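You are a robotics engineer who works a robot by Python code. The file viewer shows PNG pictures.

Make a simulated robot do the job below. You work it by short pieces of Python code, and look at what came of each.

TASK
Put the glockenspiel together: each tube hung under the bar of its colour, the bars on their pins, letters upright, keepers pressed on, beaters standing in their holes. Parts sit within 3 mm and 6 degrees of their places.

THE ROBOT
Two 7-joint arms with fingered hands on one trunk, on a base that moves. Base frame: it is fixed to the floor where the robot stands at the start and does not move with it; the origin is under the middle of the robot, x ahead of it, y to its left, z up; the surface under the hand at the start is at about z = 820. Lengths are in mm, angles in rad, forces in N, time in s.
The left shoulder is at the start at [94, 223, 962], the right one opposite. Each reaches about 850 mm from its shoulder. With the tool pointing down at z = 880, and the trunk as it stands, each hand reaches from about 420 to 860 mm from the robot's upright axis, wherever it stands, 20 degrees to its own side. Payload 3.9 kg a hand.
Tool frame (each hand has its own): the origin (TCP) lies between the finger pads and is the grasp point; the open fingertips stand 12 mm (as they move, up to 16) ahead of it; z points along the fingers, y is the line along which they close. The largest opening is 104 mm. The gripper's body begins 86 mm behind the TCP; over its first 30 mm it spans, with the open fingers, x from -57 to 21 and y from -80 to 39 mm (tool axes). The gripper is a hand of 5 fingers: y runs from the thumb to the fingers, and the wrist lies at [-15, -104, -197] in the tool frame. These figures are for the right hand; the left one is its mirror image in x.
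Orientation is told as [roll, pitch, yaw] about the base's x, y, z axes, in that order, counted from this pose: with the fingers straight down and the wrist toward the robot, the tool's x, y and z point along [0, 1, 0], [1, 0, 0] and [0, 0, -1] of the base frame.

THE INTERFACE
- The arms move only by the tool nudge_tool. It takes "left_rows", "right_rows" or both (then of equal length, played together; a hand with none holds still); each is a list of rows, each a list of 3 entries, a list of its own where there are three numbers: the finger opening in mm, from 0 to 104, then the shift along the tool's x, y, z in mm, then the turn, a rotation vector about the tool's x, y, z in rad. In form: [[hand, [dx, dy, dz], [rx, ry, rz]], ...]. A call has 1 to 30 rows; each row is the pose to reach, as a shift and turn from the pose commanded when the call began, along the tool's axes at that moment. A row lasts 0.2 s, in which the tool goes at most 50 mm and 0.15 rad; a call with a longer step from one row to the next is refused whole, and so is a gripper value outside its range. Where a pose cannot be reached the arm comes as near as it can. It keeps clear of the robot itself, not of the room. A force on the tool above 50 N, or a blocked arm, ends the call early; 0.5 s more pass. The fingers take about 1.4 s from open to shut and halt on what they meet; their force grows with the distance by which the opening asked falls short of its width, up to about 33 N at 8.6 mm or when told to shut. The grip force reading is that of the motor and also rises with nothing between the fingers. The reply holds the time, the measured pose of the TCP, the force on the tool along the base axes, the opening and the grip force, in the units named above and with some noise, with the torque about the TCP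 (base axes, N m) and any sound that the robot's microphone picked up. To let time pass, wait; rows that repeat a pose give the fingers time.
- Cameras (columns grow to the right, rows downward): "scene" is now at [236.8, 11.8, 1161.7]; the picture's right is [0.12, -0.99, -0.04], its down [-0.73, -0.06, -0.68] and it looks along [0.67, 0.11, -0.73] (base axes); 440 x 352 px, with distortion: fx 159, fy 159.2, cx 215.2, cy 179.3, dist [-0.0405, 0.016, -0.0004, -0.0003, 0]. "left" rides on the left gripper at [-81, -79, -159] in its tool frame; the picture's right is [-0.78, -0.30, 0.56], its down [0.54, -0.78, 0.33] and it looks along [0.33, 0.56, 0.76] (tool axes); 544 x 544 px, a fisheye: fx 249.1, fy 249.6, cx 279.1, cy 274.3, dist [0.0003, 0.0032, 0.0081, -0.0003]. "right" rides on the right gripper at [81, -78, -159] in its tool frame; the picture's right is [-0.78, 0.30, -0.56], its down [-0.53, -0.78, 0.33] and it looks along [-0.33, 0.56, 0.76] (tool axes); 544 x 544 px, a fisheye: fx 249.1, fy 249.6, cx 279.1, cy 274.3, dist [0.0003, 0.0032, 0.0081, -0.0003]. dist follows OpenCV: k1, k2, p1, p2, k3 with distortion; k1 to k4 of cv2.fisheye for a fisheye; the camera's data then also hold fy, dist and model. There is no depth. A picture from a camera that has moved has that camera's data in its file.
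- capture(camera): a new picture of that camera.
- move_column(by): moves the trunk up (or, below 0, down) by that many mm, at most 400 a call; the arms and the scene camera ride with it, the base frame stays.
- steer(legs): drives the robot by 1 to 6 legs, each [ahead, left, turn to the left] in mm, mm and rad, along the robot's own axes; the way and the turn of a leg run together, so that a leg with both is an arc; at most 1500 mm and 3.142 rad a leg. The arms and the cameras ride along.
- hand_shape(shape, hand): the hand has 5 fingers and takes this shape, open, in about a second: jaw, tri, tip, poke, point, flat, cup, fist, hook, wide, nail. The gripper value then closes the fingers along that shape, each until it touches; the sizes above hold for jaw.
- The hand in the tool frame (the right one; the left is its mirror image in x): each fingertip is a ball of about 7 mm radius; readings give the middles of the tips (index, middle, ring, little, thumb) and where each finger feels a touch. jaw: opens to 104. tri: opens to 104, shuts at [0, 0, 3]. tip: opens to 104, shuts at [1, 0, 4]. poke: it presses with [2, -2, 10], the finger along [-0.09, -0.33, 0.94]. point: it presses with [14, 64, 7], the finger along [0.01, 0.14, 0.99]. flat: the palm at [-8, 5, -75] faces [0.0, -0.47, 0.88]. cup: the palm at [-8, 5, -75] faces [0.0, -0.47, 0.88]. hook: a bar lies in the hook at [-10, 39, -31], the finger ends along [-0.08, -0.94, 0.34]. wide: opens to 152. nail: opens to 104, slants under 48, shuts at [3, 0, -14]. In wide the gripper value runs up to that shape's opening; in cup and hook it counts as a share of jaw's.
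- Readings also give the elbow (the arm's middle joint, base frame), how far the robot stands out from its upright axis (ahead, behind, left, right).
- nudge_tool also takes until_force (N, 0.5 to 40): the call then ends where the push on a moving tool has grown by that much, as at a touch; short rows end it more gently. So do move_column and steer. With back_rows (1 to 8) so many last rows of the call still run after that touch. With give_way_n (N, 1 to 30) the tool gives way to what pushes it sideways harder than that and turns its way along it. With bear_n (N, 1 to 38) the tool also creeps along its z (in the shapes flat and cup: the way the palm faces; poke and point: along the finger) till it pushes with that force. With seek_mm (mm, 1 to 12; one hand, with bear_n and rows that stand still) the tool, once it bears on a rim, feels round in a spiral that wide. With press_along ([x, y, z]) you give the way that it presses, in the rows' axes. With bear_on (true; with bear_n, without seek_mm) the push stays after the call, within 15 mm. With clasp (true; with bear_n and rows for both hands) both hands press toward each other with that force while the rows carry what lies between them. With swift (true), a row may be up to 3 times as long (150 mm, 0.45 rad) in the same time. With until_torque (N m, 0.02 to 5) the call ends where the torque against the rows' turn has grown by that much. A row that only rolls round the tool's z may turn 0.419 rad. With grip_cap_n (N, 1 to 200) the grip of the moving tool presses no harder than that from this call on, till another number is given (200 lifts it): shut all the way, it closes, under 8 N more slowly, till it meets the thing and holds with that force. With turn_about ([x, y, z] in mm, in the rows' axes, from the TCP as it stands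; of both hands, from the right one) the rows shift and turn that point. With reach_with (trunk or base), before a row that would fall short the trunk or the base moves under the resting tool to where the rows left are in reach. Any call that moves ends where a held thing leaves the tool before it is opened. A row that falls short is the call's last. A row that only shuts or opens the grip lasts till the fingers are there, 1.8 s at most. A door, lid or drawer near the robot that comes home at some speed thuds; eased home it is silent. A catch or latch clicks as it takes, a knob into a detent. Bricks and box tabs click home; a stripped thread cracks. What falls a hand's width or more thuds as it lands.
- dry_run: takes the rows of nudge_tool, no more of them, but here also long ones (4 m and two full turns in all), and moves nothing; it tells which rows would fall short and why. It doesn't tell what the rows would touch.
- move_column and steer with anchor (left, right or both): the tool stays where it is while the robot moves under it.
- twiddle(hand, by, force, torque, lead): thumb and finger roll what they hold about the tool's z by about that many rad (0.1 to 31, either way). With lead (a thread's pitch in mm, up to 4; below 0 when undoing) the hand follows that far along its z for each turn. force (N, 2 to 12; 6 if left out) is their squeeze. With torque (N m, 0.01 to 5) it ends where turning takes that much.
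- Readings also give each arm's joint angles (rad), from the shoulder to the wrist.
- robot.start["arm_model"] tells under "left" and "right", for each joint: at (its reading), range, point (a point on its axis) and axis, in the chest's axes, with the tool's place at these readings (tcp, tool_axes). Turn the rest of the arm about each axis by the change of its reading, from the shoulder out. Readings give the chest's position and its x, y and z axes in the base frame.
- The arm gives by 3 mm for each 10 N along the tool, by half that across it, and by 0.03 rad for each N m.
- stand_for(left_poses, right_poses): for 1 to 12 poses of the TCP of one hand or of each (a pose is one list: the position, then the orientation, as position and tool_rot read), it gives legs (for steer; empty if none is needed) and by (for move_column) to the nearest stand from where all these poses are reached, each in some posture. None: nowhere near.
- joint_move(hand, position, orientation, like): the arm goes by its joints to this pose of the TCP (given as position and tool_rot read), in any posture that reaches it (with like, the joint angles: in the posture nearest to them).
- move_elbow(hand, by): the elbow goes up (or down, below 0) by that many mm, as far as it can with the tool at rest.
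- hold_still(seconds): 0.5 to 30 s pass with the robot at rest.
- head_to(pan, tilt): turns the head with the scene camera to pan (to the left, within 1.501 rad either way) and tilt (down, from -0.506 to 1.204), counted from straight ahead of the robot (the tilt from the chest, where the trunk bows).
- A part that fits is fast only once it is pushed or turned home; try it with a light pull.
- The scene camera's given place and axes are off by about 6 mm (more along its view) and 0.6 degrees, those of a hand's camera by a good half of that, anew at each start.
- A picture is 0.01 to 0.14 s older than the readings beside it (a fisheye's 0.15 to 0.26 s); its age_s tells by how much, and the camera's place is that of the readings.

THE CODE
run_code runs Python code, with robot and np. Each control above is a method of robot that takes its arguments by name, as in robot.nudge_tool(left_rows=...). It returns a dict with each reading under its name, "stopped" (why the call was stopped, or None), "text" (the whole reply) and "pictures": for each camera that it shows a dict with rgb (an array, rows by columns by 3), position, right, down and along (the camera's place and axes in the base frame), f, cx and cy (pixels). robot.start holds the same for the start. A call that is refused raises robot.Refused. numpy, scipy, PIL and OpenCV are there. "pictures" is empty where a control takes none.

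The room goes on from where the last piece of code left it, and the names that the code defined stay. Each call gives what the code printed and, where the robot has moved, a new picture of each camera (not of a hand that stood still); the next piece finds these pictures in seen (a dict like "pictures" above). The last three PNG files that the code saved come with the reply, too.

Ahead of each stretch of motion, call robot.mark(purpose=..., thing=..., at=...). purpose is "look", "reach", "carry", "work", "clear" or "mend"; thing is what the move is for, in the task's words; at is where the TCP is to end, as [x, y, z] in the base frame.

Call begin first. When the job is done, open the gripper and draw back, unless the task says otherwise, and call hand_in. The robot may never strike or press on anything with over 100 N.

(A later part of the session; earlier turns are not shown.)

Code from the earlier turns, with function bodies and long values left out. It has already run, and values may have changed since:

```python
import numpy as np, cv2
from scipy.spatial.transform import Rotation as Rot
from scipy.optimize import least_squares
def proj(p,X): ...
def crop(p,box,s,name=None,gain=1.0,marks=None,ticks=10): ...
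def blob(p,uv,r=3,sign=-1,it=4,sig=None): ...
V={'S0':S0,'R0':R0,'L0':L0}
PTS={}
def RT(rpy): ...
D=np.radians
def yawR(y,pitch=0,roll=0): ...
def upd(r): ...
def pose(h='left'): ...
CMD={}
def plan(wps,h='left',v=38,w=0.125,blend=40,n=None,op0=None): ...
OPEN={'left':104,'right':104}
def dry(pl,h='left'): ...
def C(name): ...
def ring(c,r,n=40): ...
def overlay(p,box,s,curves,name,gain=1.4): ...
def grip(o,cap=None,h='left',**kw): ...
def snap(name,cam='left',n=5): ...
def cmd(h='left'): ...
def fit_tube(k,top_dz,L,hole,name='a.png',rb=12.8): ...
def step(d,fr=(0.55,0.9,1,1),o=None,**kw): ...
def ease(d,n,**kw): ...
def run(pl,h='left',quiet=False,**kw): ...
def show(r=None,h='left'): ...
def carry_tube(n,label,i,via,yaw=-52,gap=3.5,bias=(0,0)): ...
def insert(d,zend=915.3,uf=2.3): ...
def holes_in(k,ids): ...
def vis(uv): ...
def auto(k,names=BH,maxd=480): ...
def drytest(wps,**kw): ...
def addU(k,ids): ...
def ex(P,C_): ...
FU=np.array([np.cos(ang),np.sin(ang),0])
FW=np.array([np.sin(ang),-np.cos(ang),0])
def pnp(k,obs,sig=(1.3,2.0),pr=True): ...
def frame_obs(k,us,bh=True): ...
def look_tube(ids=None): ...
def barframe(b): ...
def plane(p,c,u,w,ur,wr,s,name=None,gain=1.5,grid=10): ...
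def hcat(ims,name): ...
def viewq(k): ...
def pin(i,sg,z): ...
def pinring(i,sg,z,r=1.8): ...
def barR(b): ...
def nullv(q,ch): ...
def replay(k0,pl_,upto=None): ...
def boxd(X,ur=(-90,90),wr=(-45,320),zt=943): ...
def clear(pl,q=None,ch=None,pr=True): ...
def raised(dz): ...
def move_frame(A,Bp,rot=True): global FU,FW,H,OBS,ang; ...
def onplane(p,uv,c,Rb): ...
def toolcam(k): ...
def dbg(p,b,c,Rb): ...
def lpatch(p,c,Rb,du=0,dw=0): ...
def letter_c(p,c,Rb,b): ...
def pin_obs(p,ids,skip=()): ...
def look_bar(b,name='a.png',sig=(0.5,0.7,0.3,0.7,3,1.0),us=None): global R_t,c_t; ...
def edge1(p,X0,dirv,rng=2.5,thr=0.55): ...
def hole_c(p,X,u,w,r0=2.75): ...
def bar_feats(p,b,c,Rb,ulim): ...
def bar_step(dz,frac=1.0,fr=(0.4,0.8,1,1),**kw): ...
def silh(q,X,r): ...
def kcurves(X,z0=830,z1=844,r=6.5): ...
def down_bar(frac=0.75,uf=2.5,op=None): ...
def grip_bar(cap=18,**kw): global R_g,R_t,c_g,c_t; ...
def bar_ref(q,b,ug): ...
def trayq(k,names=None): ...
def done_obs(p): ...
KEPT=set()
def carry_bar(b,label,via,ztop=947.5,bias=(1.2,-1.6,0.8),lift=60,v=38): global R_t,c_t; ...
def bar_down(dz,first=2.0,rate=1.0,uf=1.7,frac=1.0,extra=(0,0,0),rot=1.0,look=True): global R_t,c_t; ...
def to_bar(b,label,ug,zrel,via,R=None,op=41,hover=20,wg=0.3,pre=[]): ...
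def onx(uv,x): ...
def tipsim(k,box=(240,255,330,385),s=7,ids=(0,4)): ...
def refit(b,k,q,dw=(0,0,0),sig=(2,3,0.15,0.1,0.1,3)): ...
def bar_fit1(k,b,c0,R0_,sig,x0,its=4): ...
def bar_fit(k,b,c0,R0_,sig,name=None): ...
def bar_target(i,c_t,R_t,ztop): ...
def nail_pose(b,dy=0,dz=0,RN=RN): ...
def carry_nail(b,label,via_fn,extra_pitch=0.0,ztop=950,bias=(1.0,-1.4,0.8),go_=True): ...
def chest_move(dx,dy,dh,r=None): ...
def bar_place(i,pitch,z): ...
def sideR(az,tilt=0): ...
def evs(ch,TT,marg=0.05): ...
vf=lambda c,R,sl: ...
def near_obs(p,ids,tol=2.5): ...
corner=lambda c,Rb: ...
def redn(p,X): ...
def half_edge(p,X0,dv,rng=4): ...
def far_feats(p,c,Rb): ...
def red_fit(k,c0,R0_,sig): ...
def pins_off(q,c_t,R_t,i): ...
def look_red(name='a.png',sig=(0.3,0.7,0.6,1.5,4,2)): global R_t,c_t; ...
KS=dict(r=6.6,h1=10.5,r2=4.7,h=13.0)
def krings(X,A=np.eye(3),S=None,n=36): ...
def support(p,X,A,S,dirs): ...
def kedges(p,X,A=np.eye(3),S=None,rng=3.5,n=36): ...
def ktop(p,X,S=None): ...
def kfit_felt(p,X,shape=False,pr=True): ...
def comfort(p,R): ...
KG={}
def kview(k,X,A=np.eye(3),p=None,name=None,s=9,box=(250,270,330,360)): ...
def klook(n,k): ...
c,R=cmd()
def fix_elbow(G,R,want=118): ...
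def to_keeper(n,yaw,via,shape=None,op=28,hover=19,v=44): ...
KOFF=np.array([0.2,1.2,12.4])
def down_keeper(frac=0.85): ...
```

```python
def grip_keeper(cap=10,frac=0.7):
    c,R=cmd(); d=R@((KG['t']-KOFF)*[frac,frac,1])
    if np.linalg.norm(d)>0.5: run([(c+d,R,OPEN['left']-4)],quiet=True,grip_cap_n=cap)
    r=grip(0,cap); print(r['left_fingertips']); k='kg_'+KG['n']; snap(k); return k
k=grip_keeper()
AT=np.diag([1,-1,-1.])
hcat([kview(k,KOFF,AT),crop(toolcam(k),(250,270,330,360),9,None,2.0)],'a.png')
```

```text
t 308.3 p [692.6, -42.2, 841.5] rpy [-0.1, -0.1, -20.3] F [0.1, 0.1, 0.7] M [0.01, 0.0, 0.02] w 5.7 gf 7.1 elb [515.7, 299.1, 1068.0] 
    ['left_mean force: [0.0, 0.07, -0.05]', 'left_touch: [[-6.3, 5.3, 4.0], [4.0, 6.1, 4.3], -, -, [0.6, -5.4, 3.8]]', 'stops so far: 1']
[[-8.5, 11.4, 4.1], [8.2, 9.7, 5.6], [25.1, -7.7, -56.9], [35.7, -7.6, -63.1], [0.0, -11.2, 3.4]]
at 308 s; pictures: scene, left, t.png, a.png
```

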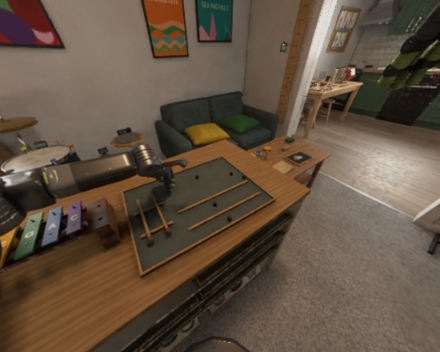

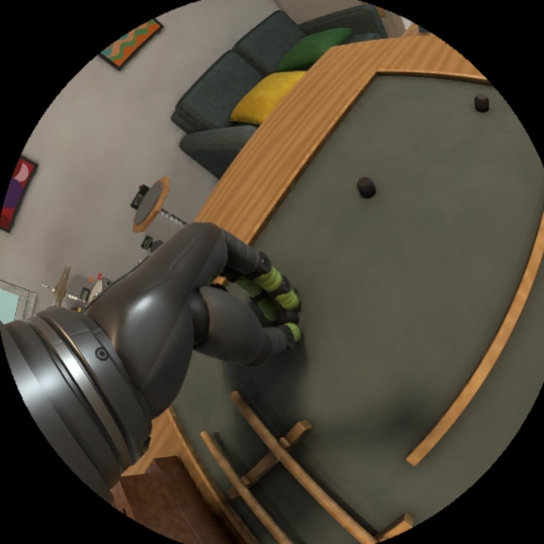

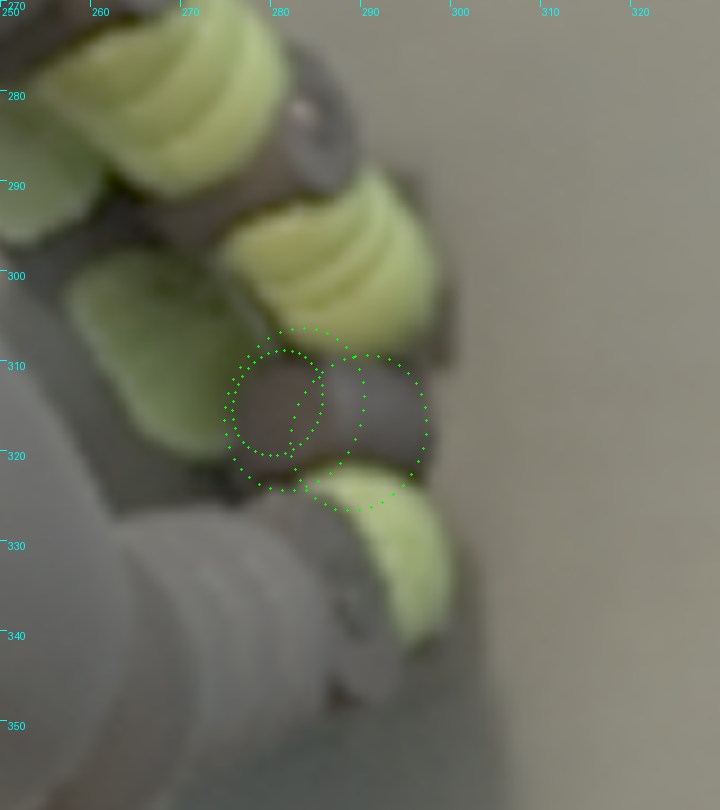

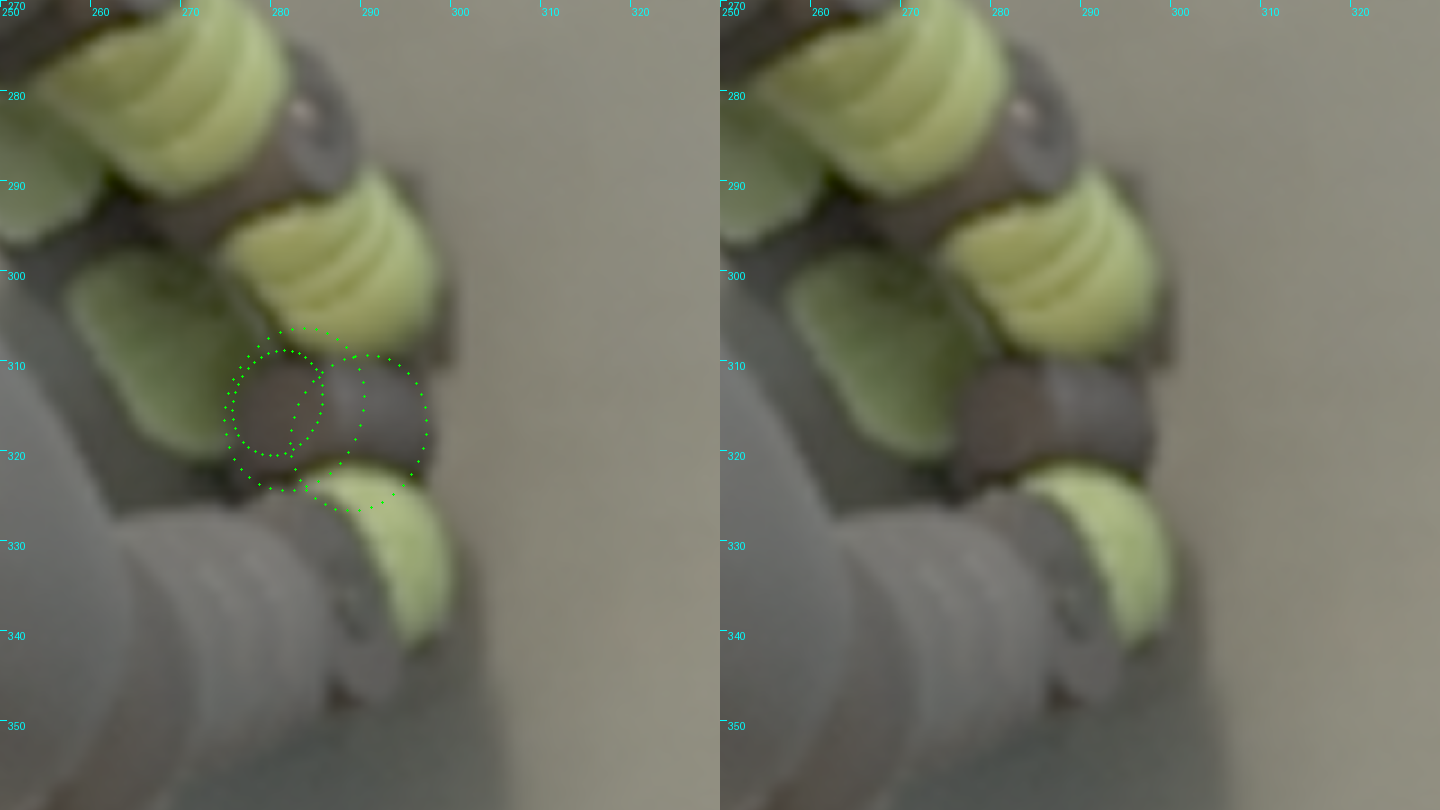

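```python
KT={'X':np.array([-0.3,-0.1,12.5]),'A':AT}
def far_obs(p,ids,tol=2.5,pr=True):
    ob=[]
    for i in ids:
        X=pin(i,1,935.7)+0.4*FU; uv=proj(p,X); d=np.linalg.norm(X-p['position'])
        if not vis(uv): continue
        g=p['rgb'].astype(np.float32)[...,2]; pp=dict(p); pp['rgb']=np.stack([g]*3,-1) if i<3 else p['rgb']
        u2=blob(pp,uv,3.5*p['f']/d,sign=1,it=6); gg=cv2.getRectSubPix(p['rgb'].astype(np.float32),(1,1),tuple(map(float,u2)))[0,0]
        ok=np.linalg.norm(u2-uv)<tol and gg.min()>70 and gg.min()>0.6*gg.max()
        if pr: print('f%d'%i,(u2-uv).round(1),'' if ok else 'x',end='; ')
        if ok: ob.append((X,u2,0.35))
    return ob
def near_obs(p,ids,tol=2.5,pr=True):
    ob=[]
    for i in ids:
        X=pin(i,-1,927.3)+0.25*FU+0.28*FW; uv=proj(p,X); d=np.linalg.norm(X-p['position'])
        if not vis(uv): continue
        g=p['rgb'].astype(np.float32)[...,2]; pp=dict(p); pp['rgb']=np.stack([g]*3,-1) if i<3 else p['rgb']
        u2=blob(pp,uv,3.5*p['f']/d,sign=1,it=6); gg=cv2.getRectSubPix(p['rgb'].astype(np.float32),(1,1),tuple(map(float,u2)))[0,0]
        ok=np.linalg.norm(u2-uv)<tol and gg.min()>60 and gg.min()>0.55*gg.max()
        if pr: print('n%d'%i,(u2-uv).round(1),'' if ok else 'x',end='; ')
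        if ok: ob.append((X,u2,0.4))
    return ob
def look_keeper(i,name='a.png',box=(250,270,330,360),s=9):
    k='o_k'; snap(k,n=8); p=C(k); free=[j for j in range(6) if j not in KEPT and j!=i]
    q=pnp(k,far_obs(p,free,4,False)+near_obs(p,range(6),4,False),pr=False); ob=far_obs(q,free,1.6)+near_obs(q,range(6),1.6); print(); q=pnp(k,ob)
    F=q['P']+q['R']@KT['X']; d=pin(i,1,937)+0.4*FU-F; KG.update(q=q,off=d); print('pin-foot',d,'tool',q['R'].T@d,'true-cmd',q['P']-cmd()[0])
    a=overlay(q,box,s,[q['P']+x@q['R'].T for x in krings(KT['X'],KT['A'])]+[ring(pin(i,1,935.3)+0.4*FU,2,12),ring(pin(i,1,926)+0.4*FU,2,12)],name,2.0)
    hcat([a,crop(q,box,s,None,2.0)],name); return q
def carry_keeper(i,yaw,via,hover=5.0,bias=(0,-0.8,0.5),lift=45):
    R=yawR(yaw); Pt=pin(i,1,937+hover)+0.4*FU-R@KT['X']+bias; c,R0=cmd(); KG['i']=i
    keep=CMD.get('left'); pl=[(c+[0,0,5],R0,0)]; CMD['left']=pl[0][:2]
    pl+=plan([(c+[0,0,lift],R0,0)]+via+[(Pt*[1,1,0]+[0,0,980],R,0),(Pt+[0,0,1],R,0)],blend=22,v=44,w=0.135)+[(Pt,R,0)]*2; CMD['left']=keep or (c,R0)
    print(len(pl)); cl,e,_=clear(pl+[(Pt-[0,0,16],R,0)]); d=dry(pl+[(Pt-[0,0,16],R,0)])
    if cl>105 and 'every row' in d['text']:
        robot.mark(purpose='carry',thing='keeper',at=(Pt-[0,0,hover+10.5]).round().tolist()); r=run(pl); print(r['left_fingertips'])
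        if not r['stopped']: return look_keeper(i)
q=carry_keeper(0,-20,[(np.array([665,125,975.]),yawR(-20),0)])
```

```text
19
elbow clearance (118, array([ 516.,  296., 1073.]), array([694., -43., 845.])) min z 986 ik err 0.0 end q [2.26, 2.05, -1.53, 1.69, 1.5, -1.47, -0.18] [254. 542. 986.]
dry: every row is in reach
left fingertips at the last pose, as now bent (base frame): [[618.0, 465.0, 936.0], [623.0, 482.0, 935.0], [613.0, 504.0, 997.0], [615.0, 514.0, 1004.0], [600.0, 481.0, 937.0]]
t 313.2 p [612.0, 476.4, 955.4] rpy [-0.1, -0.1, -20.3] F [0.4, -0.3, 0.7] M [0.0, 0.0, -0.02] w 5.8 gf 7.0 elb [263.6, 543.4, 990.0] 
    ['left_touch: [[-5.1, 6.8, 3.0], [5.6, 4.7, 5.6], -, -, [0.4, -5.2, 2.0]]', 'stops so far: 1']
[[-7.6, 10.0, 3.9], [9.8, 7.9, 3.8], [25.8, -5.0, -65.4], [36.9, -4.3, -70.1], [0.0, -11.2, 3.4]]
f1 [ 0.2 -0.5] ; f2 [-0.9  0.6] ; f3 [ 0.2 -0.2] ; f4 [-0. -0.] ; f5 [-0.   0.2] ; n0 [-0.3 -0.2] ; n1 [0.1 0. ] ; n2 [0.4 0.2] ; n3 [-0. -0.] ; n4 [0.1 0. ] ; n5 [ 0.1 -0.1] ; 
pnp o_k 11 rms 0.29 true-read [-0.18  1.68  0.15]
pin-foot [-1.87 -0.54 -6.05] tool [-1.14 -1.58  6.05] true-cmd [1.84 1.35 0.55]
at 313 s; pictures: scene, left, a.png
```

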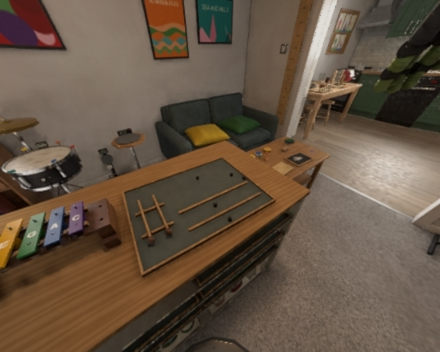

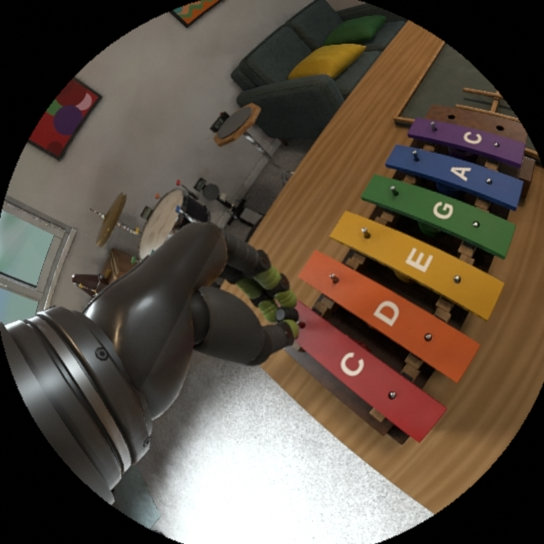

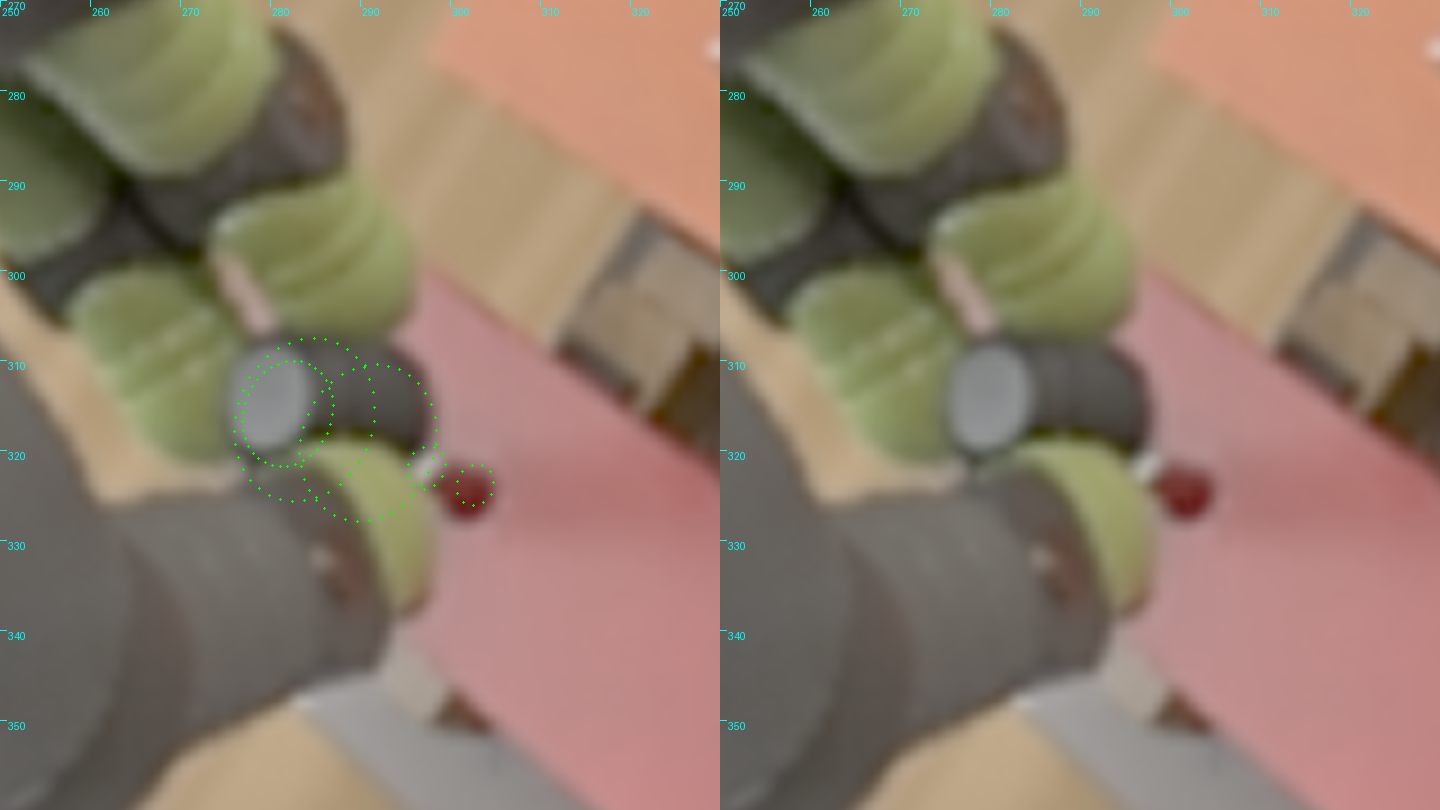

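```python
def kfit_hand(k,X0=None,pr=True,angs=None):
    p=toolcam(k); X0=np.array([0,0.8,12.3]) if X0 is None else X0; x=np.zeros(5); mid=X0-[0,0,8.3]
    def ps(x): dR=Rot.from_rotvec(np.radians([x[3],x[4],0])).as_matrix(); return mid+x[:3]+dR@(X0-mid),dR@AT
    g=cv2.GaussianBlur(p['rgb'].astype(np.float32),(0,0),0.4); sq=np.sqrt(g.clip(1))
    a=D(np.array(angs if angs is not None else list(range(-110,15,8))+list(range(165,235,10)),float)); dirs=np.stack([np.cos(a),np.sin(a)],1)
    at=np.linspace(0,2*np.pi,24,endpoint=False); dt=np.stack([np.cos(at),np.sin(at)],1)
    def prof(P0_,dv,rng):
        t=np.arange(-rng,rng+.01,0.1); uv=(P0_+np.outer(t,dv)).astype(np.float32); s=cv2.remap(sq,uv[None,:,0],uv[None,:,1],cv2.INTER_CUBIC)[0]; return t,uv,np.gradient(s,axis=0)
    def topsup(X,A):
        uv=proj(p,krings(X,A,n=72)[2]); d=uv@dt.T; return d.max(0),uv[d.argmax(0)]
    for it in range(5):
        X,A=ps(x); rng=3 if it<2 else 1.8; h,pt_=support(p,X,A,KS,dirs); E=[]
        for j,(dv,P0_) in enumerate(zip(dirs,pt_)):
            t,uv,gr=prof(P0_,dv,rng); m=np.linalg.norm(gr-gr.mean(1,keepdims=True),axis=1)*1.5+gr[:,:2].mean(1); jj=m.argmax()
            if 0<jj<len(t)-1 and m[jj]>0.03: E.append((j,uv[jj]@dv,min(1,m[jj]/0.1)))
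        ht,ptt=topsup(X,A); Et=[]
        for j,(dv,P0_) in enumerate(zip(dt,ptt)):
            t,uv,gr=prof(P0_,dv,rng); m=-gr.mean(1)*KT.get('pol',1); jj=m.argmax()
            if 0<jj<len(t)-1 and m[jj]>0.015: Et.append((j,uv[jj]@dv,min(1,m[jj]/0.06)))
        E=np.array(E); Et=np.array(Et).reshape(-1,3)
        def f(x):
            X,A=ps(x); r1=(support(p,X,A,KS,dirs)[0][E[:,0].astype(int)]-E[:,1])*E[:,2]/0.45
            r2=(topsup(X,A)[0][Et[:,0].astype(int)]-Et[:,1])*Et[:,2]/0.45
            return np.concatenate([r1,r2,x/[1.5,1.5,0.6,4,4]])
        s=least_squares(f,x,loss='cauchy',diff_step=None,x_scale=1.0,method='trf',jac='3-point'); x=s.x
    X,A=ps(x); KT.update(X=X,A=A)
    if pr: print('keeper foot',X,'tilt',x[3:],'n',len(E),len(Et),'cost %.1f'%s.cost)
    return X,A
kfit_hand('o_k')
q=KG['q']; F=q['P']+q['R']@KT['X']; print(pin(0,1,937)+0.4*FU-F)
box=(265,298,310,335)
hcat([overlay(q,box,16,[q['P']+x@q['R'].T for x in krings(KT['X'],KT['A'])]+[ring(pin(0,1,935.3)+0.4*FU,2,12),ring(pin(0,1,926)+0.4*FU,2.75,12)],'t.png',2.0),crop(q,box,16,None,2.0)],'a.png')
```

```text
keeper foot [-1.14  1.36 12.18] tilt [ 2.61 -8.21] n 23 24 cost 18.7
[-2.95  0.76 -6.38]
at 313 s; pictures: t.png, a.png
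```

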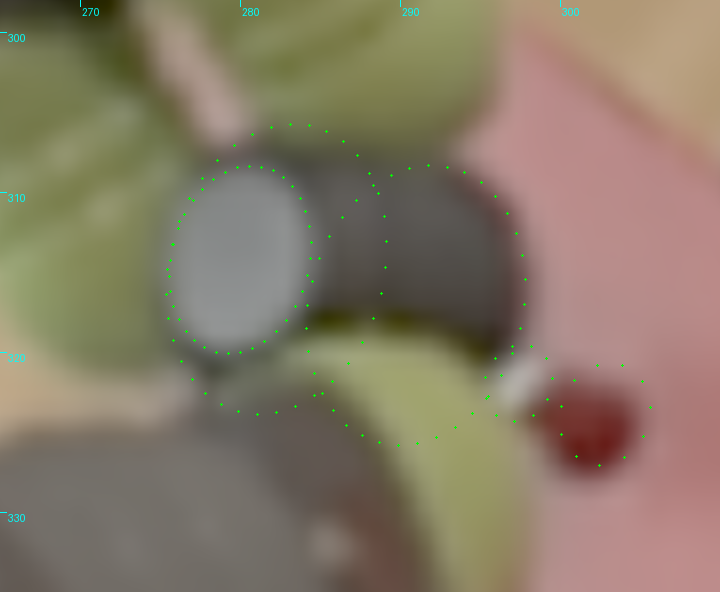

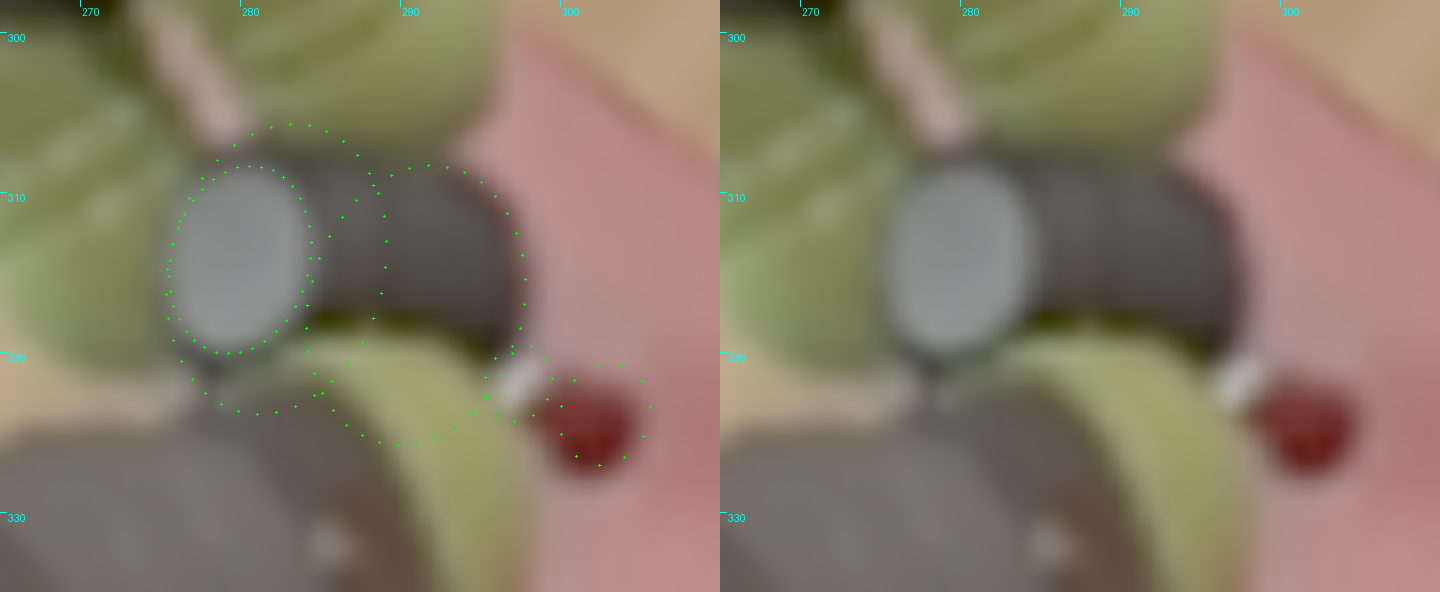

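```python
def look_keeper(i,name='a.png',box=(262,292,312,337),s=14,fit=True):
    k='o_k'; snap(k,n=8); p=C(k); free=[j for j in range(6) if j not in KEPT and j!=i]
    q=pnp(k,far_obs(p,free,4,False)+near_obs(p,range(6),4,False),pr=False); ob=far_obs(q,free,1.6,False)+near_obs(q,range(6),1.6,False); q=pnp(k,ob)
    if fit: kfit_hand(k,KT.get('X0'))
    F=q['P']+q['R']@KT['X']; d=pin(i,1,937)+0.3*FU-F; ax=q['R']@KT['A'][:,2]; KG.update(q=q,off=d,ax=ax); print('pin-foot',d,'lean',np.degrees(ax[:2]),'true-cmd',q['P']-cmd()[0])
    a=overlay(q,box,s,[q['P']+x@q['R'].T for x in krings(KT['X'],KT['A'])]+[ring(pin(i,1,935.3)+0.3*FU,2,12),ring(pin(i,1,926)+0.3*FU,2.75,12)],name,2.0)
    hcat([a,crop(q,box,s,None,2.0)],name); return q
def kalign(dz,rot=0.8,frac=1.0,fr=(0.5,0.9,1,1),extra=(0,0,0),**kw):
    q=KG['q']; c,R=cmd(); rv=np.cross(KG['ax'],[0,0,1.])*rot; dR=Rot.from_rotvec(rv).as_matrix(); arm=q['R']@KT['X']
    d=KG['off']*[frac,frac,0]+arm-dR@arm+[0,0,-dz]+extra
    return run([(c+d*f,Rot.from_rotvec(rv*f).as_matrix()@R,0) for f in fr],**kw)
KG.update(off=pin(0,1,937)+0.3*FU-F,ax=q['R']@KT['A'][:,2])
r=kalign(4.0,frac=0.9,until_force=2); q=look_keeper(0)
```

```text
t 314.2 p [607.0, 475.5, 951.5] rpy [6.6, -2.1, -20.3] F [-0.4, -0.9, -0.4] M [0.03, -0.01, 0.0] w 5.8 gf 7.5 elb [247.9, 540.2, 977.3] 
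    ['left_touch: [[-4.7, 7.2, 3.2], [5.3, 4.6, 5.0], -, -, [0.0, -4.6, 3.2]]', 'stops so far: 1']
pnp o_k 11 rms 0.34 true-read [0.43 0.73 1.75]
keeper foot [-1.19  1.67 11.96] tilt [ 1.33 -8.68] n 23 24 cost 17.2
pin-foot [ 0.21  1.62 -4.3 ] lean [0.01 2.33] true-cmd [ 1.08 -0.01  2.26]
at 314 s; pictures: scene, left, a.png
```

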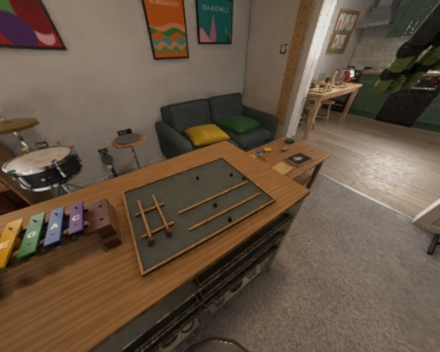

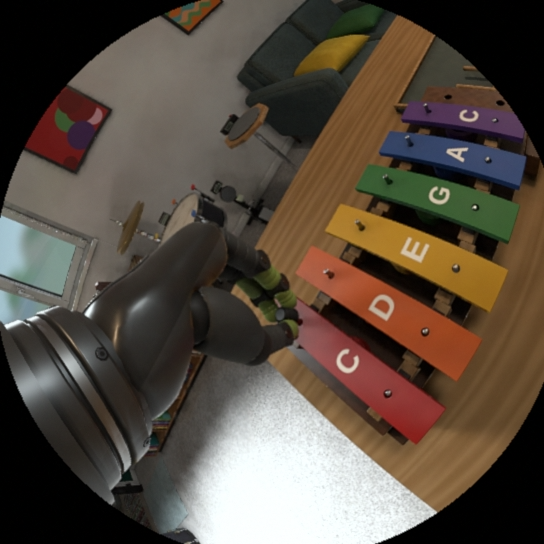

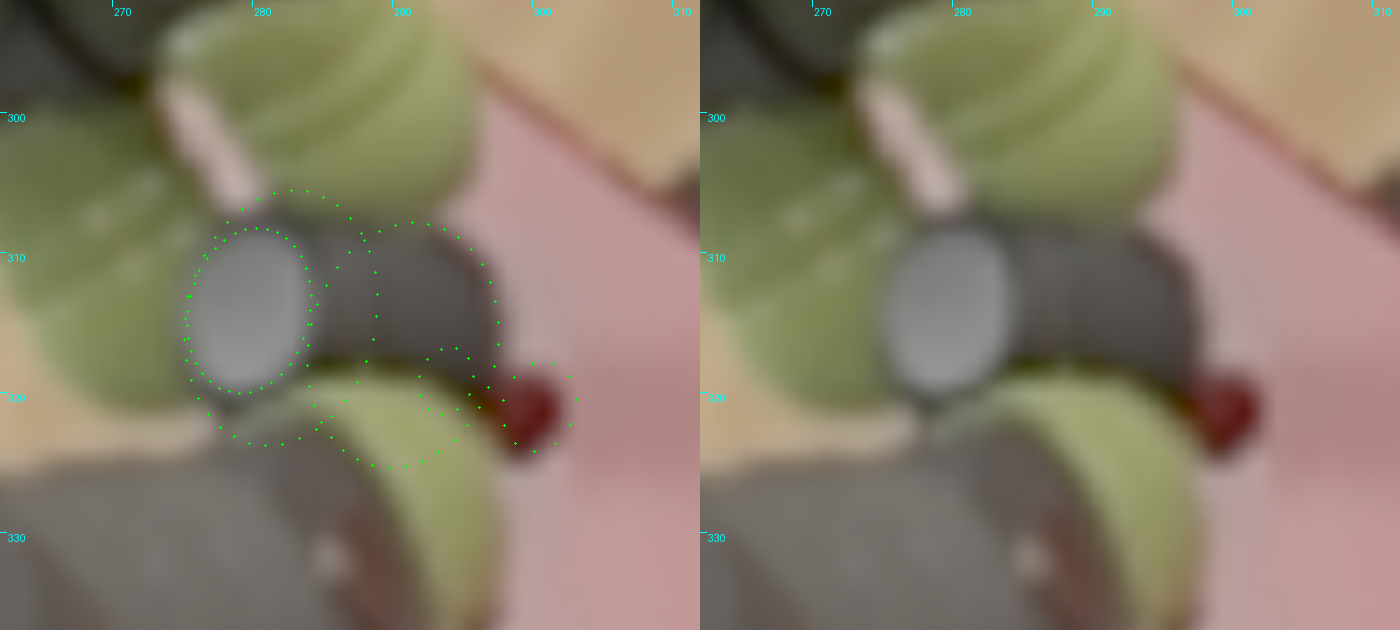

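```python
def kdown(dz,first=1.5,rate=1.2,uf=3,frac=1.0,rot=0.0,extra=(0,0,0)):
    q=KG['q']; c,R=cmd(); rv=np.cross(KG['ax'],[0,0,1.])*rot; dR=Rot.from_rotvec(rv).as_matrix(); arm=q['R']@KT['X']
    d=KG['off']*[frac,frac,0]+arm-dR@arm+extra; R2=dR@R
    pl=[(c+d*0.65-[0,0,first*0.4],Rot.from_rotvec(rv*0.65).as_matrix()@R,0),(c+d-[0,0,first],R2,0)]; n=int(np.ceil((dz-first)/rate))
    pl+=[(c+d-[0,0,first+(dz-first)*(j+1)/n],R2,0) for j in range(n)]
    return run(pl,until_force=uf)
r=kdown(10.5,frac=0.95); q=look_keeper(0)
```

```text
t 316.4 p [606.2, 478.9, 942.7] rpy [6.6, -2.1, -20.4] F [0.3, -0.4, -1.3] M [0.01, -0.02, -0.04] w 4.2 gf 6.7 elb [245.1, 541.9, 976.2] 
    ['left_touch: [[-4.9, 6.2, 3.6], [5.3, 5.0, 6.1], -, -, [0.0, -5.6, 2.7]]', 'stops so far: 1']
pnp o_k 10 rms 0.27 true-read [1.63 0.12 0.5 ]
keeper foot [-1.48  1.67 12.11] tilt [-0.53 -8.56] n 23 24 cost 17.1
pin-foot [-0.1  -0.95  5.92] lean [-1.77  2.73] true-cmd [1.28 1.25 2.71]
at 316 s; pictures: scene, left, a.png
```

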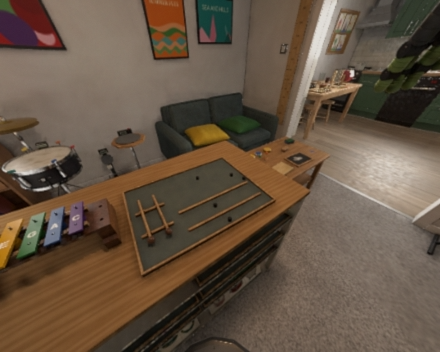

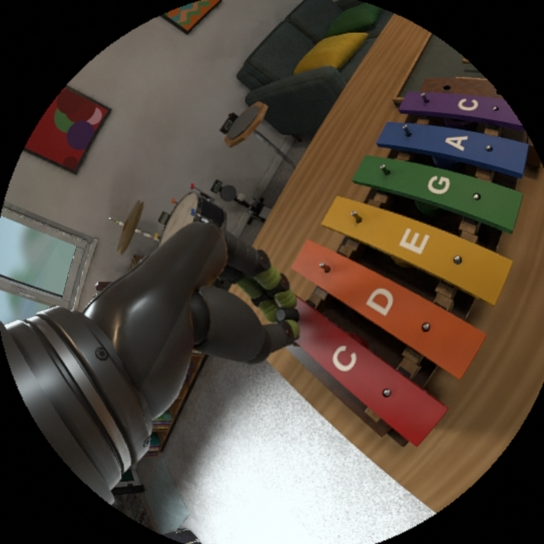

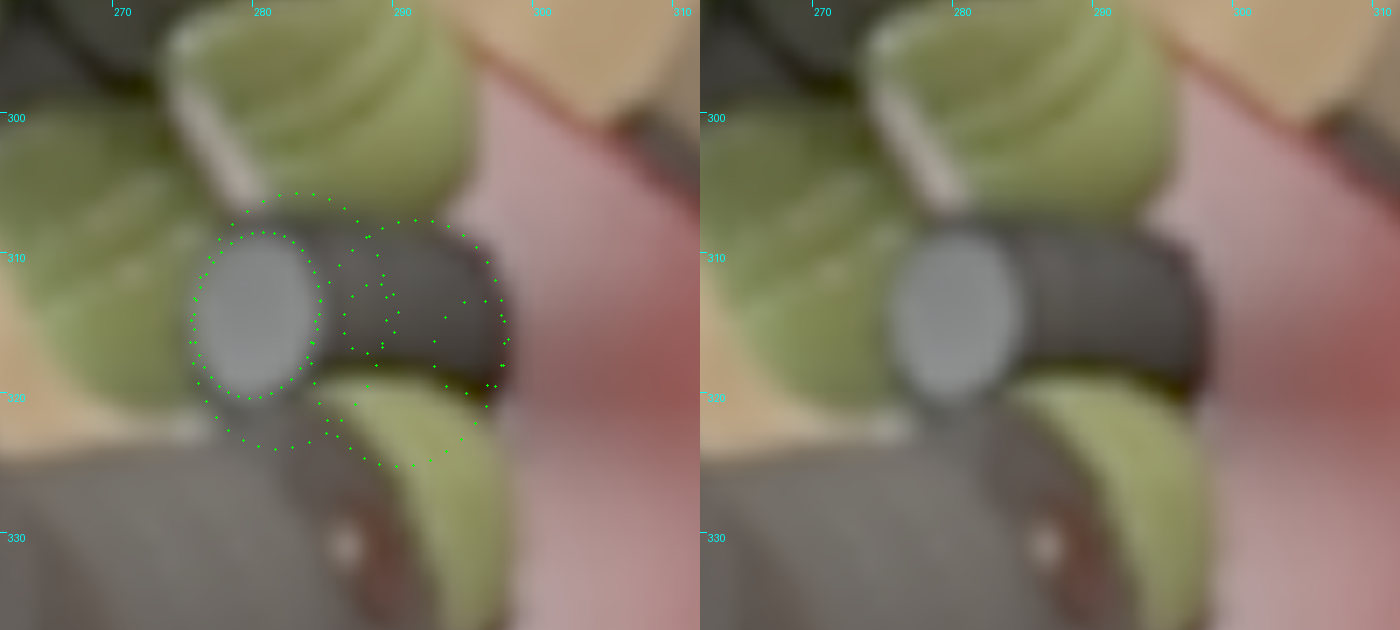

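```python
robot.mark(purpose='work',thing='keeper',at=(cmd()[0]-[0,0,5]).round().tolist())
r=kdown(7,first=1,rate=1.0,frac=0.6,uf=6); print(r['text'][-300:]); q=look_keeper(0)
```

```text
t 318.7 p [607.1, 477.9, 939.3] rpy [6.6, -1.9, -20.4] F [0.2, 1.7, 1.5] M [0.05, 0.03, -0.02] w 5.8 gf 9.9 elb [243.0, 542.2, 976.4] STOP: stopped in row 8 (left hand): the force on the tool changed by as much as was asked; the commanded pose now li
    ['left_touch: [[-6.2, 7.2, 2.1], [5.2, 5.2, 5.6], -, -, [-0.7, -7.0, 4.3]]', 'stops so far: 1']
hest axes: [[0.839, -0.5195, -0.1621], [0.5263, 0.8503, -0.0012], [0.1385, -0.0843, 0.9868]]
head pan, tilt: [0.129, 0.524]
stops so far: 1
stopped in row 8 (left hand): the force on the tool changed by as much as was asked; the commanded pose now lies on the row's line, as far along as the tool got
pnp o_k 10 rms 0.24 true-read [ 1.26 -0.06 -0.23]
keeper foot [-1.63  1.53 12.13] tilt [ 1.96 -9.81] n 22 24 cost 13.2
pin-foot [-0.42  0.3  10.11] lean [1.17 2.96] true-cmd [ 1.88  0.64 -0.23]
at 319 s; pictures: scene, a.png
```

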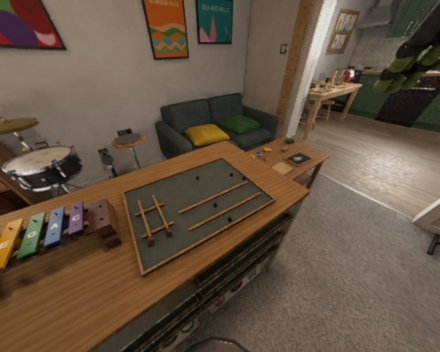

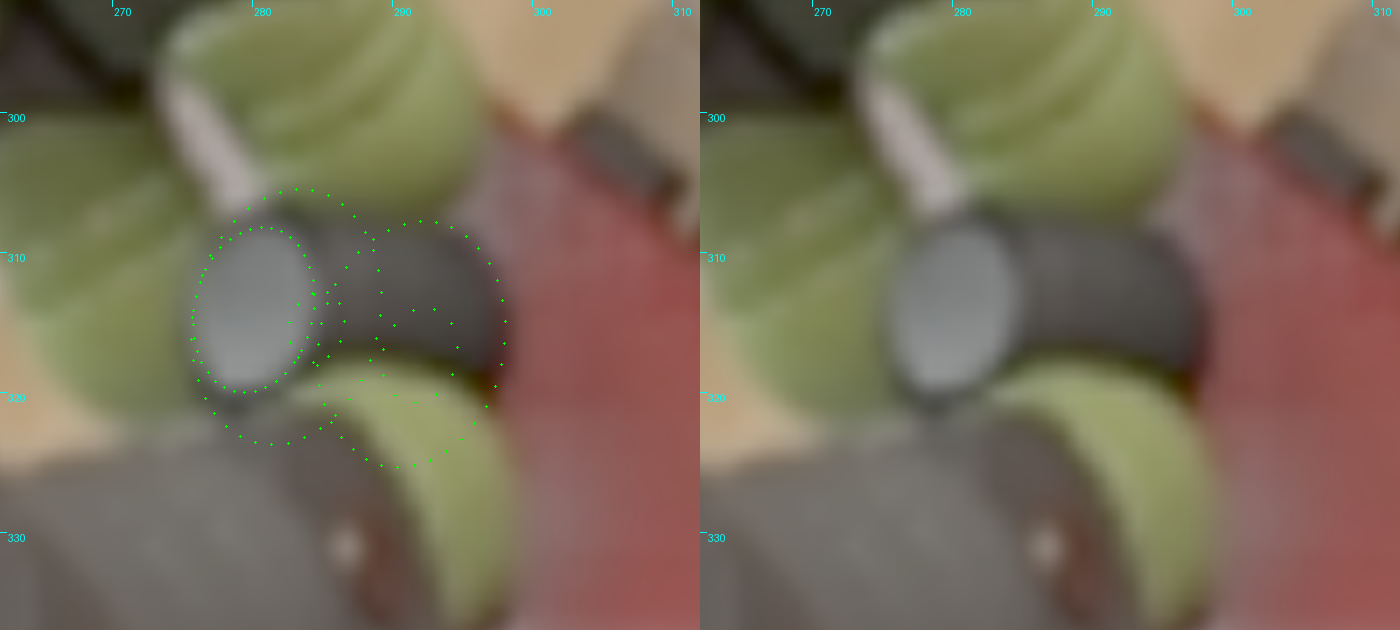

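```python
c,R=cmd(); z0=pose()[0][2]
r=upd(robot.nudge_tool(left_rows=[[0,[0,0,0],[0,0,0]]]*5,bear_n=12,grip_cap_n=15,press_along=(R.T@[0,0,-1.]).tolist())); CMD['left']=(c*[1,1,0]+[0,0,pose()[0][2]],R); show(r); print(r['left_fingertips'])
q=look_keeper(0)
```

```text
t 319.9 p [606.4, 478.1, 938.9] rpy [6.7, -2.1, -20.5] F [-1.3, 0.8, 11.8] M [0.04, 0.19, 0.01] w 5.7 gf 14.7 elb [245.3, 544.3, 976.3] 
    ['left_mean force: [-1.32, 1.25, 8.96]', 'left_touch: [[-5.4, 7.2, 2.5], [6.9, 4.5, 4.5], -, -, [-0.6, -8.2, 7.3]]', 'stops so far: 1']
[[-7.7, 10.2, 3.9], [10.9, 7.3, 3.1], [25.8, -5.0, -65.4], [36.9, -4.3, -70.1], [0.3, -9.4, 3.6]]
pnp o_k 10 rms 0.28 true-read [ 0.75 -0.99 -0.6 ]
keeper foot [-0.87  1.54 12.1 ] tilt [  5.   -11.07] n 21 24 cost 18.1
pin-foot [ 0.48  0.35 10.75] lean [4.17 3.19] true-cmd [ 0.66 -0.1  -0.6 ]
at 320 s; pictures: scene, a.png
```

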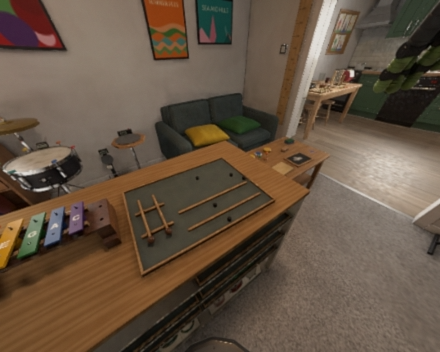

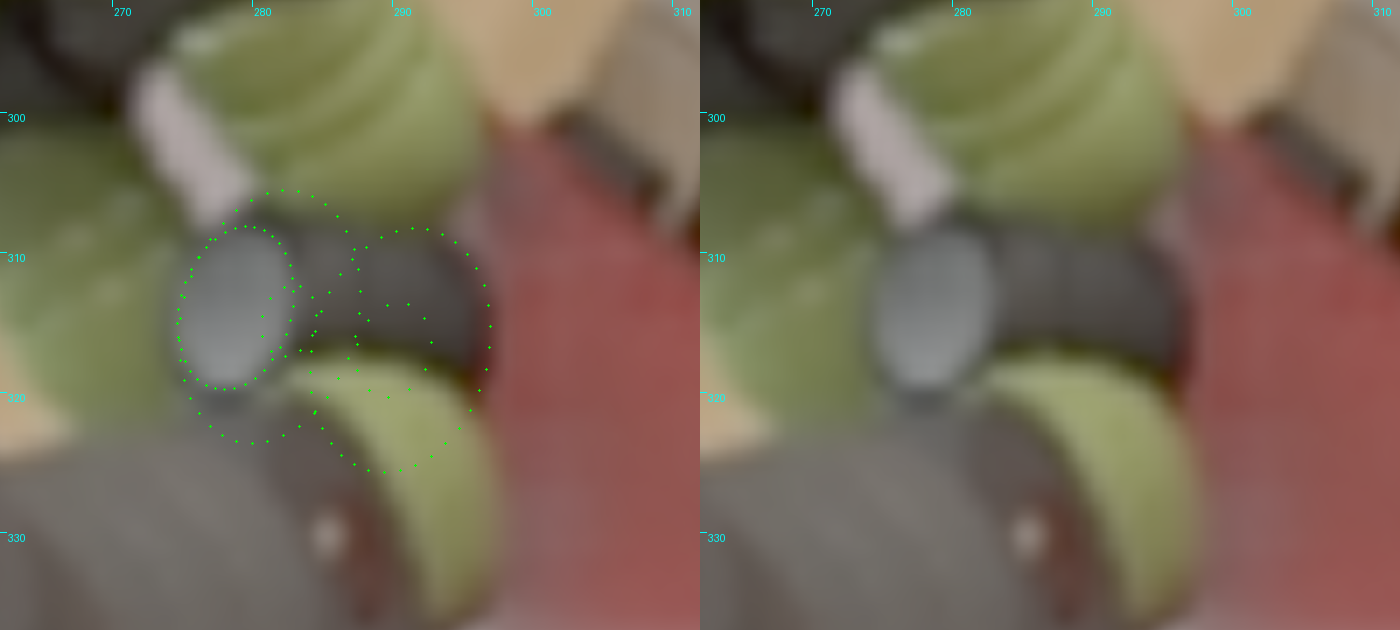

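```python
r=step([0,0,3.2],fr=(0.6,1,1))
r=step([0,0,2.5],fr=(0.35,0.7,1,1,1),until_force=3.5); print(r['left_fingertips'])
q=look_keeper(0)
```

```text
t 320.5 p [606.4, 478.4, 939.0] rpy [6.6, -2.2, -20.5] F [-1.6, -0.2, 7.2] M [0.04, 0.09, 0.0] w 5.6 gf 14.9 elb [242.7, 539.3, 978.7] 
    ['left_touch: [[-6.1, 7.6, 3.6], [8.0, 4.7, 4.5], -, -, [-1.4, -7.3, 5.9]]', 'stops so far: 1']
t 321.7 p [606.7, 478.4, 939.1] rpy [6.5, -2.0, -20.4] F [-0.7, -0.2, 1.7] M [0.0, 0.07, 0.0] w 5.2 gf 14.9 elb [242.7, 539.3, 978.7] 
    ['left_mean force: [-0.67, 0.21, 2.81]', 'left_touch: [[-4.9, 6.5, 2.3], [6.9, 4.6, 4.9], -, -, [0.0, -5.1, 3.7]]', 'stops so far: 1']
[[-7.7, 10.2, 3.9], [9.4, 6.1, 3.3], [25.8, -5.0, -65.4], [36.9, -4.3, -70.1], [0.3, -9.4, 3.6]]
pnp o_k 10 rms 0.25 true-read [ 0.96 -0.89 -0.56]
keeper foot [-0.95  1.94 12.07] tilt [  3.02 -10.84] n 23 23 cost 20.8
pin-foot [-0.34  0.18 10.48] lean [2.43 3.71] true-cmd [ 1.17  0.3  -6.06]
at 322 s; pictures: scene, a.png
```

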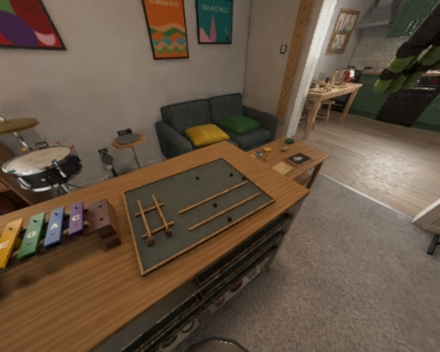

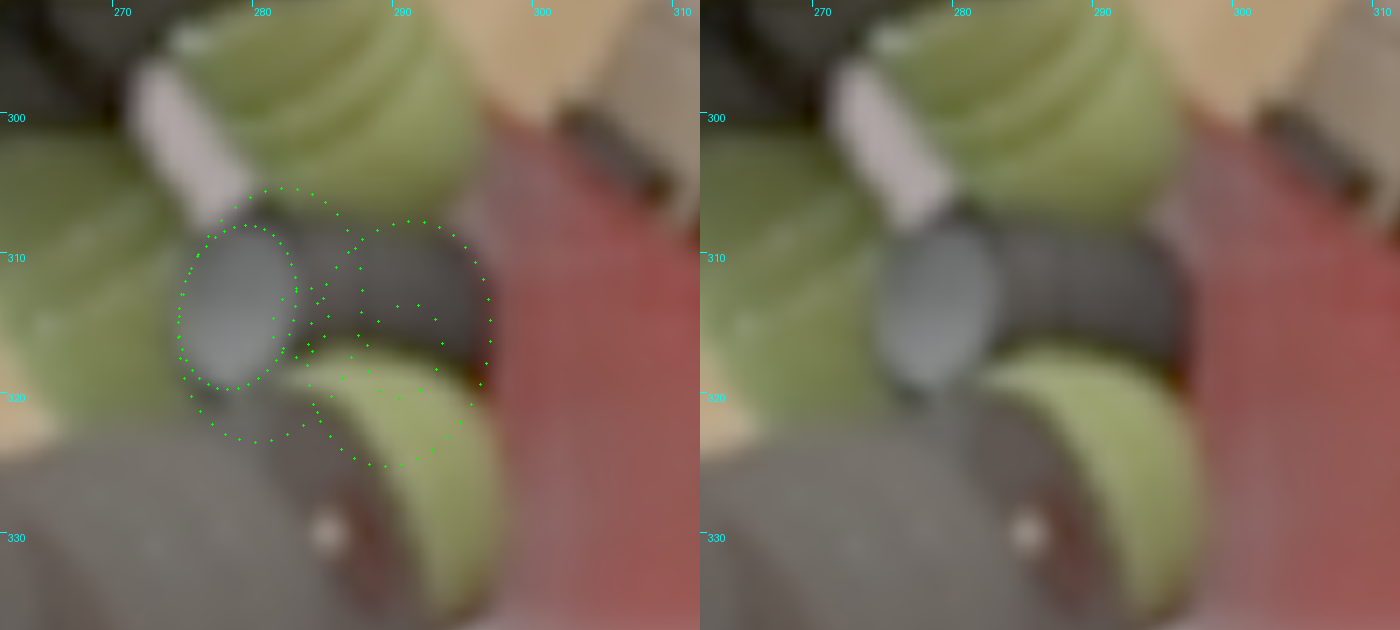

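```python
r=step([0,0,3.5],fr=(0.35,0.7,1,1,1),until_force=5.5); print(r['left_fingertips'])
q=look_keeper(0)
```

```text
t 323.0 p [608.2, 477.2, 941.6] rpy [6.6, -2.0, -20.4] F [0.5, 0.9, -1.5] M [-0.01, 0.01, 0.0] w 5.5 gf 10.7 elb [241.9, 540.9, 979.9] 
    ['left_mean force: [0.35, 1.01, -0.56]', 'left_touch: [[-5.0, 6.0, 2.6], [4.9, 5.3, 5.2], -, -, [1.2, -6.5, 2.9]]', 'stops so far: 1']
[[-8.6, 9.0, 3.1], [8.1, 7.3, 4.2], [25.8, -5.0, -65.4], [36.9, -4.3, -70.1], [0.1, -10.9, 3.1]]
pnp o_k 10 rms 0.35 true-read [-0.03  1.05  0.3 ]
keeper foot [-2.05  0.48 11.98] tilt [  5.37 -13.64] n 19 24 cost 13.9
pin-foot [ 0.88 -0.05  7.22] lean [5.55 5.41] true-cmd [ 1.68  1.04 -6.2 ]
at 323 s; pictures: scene, left, a.png
```

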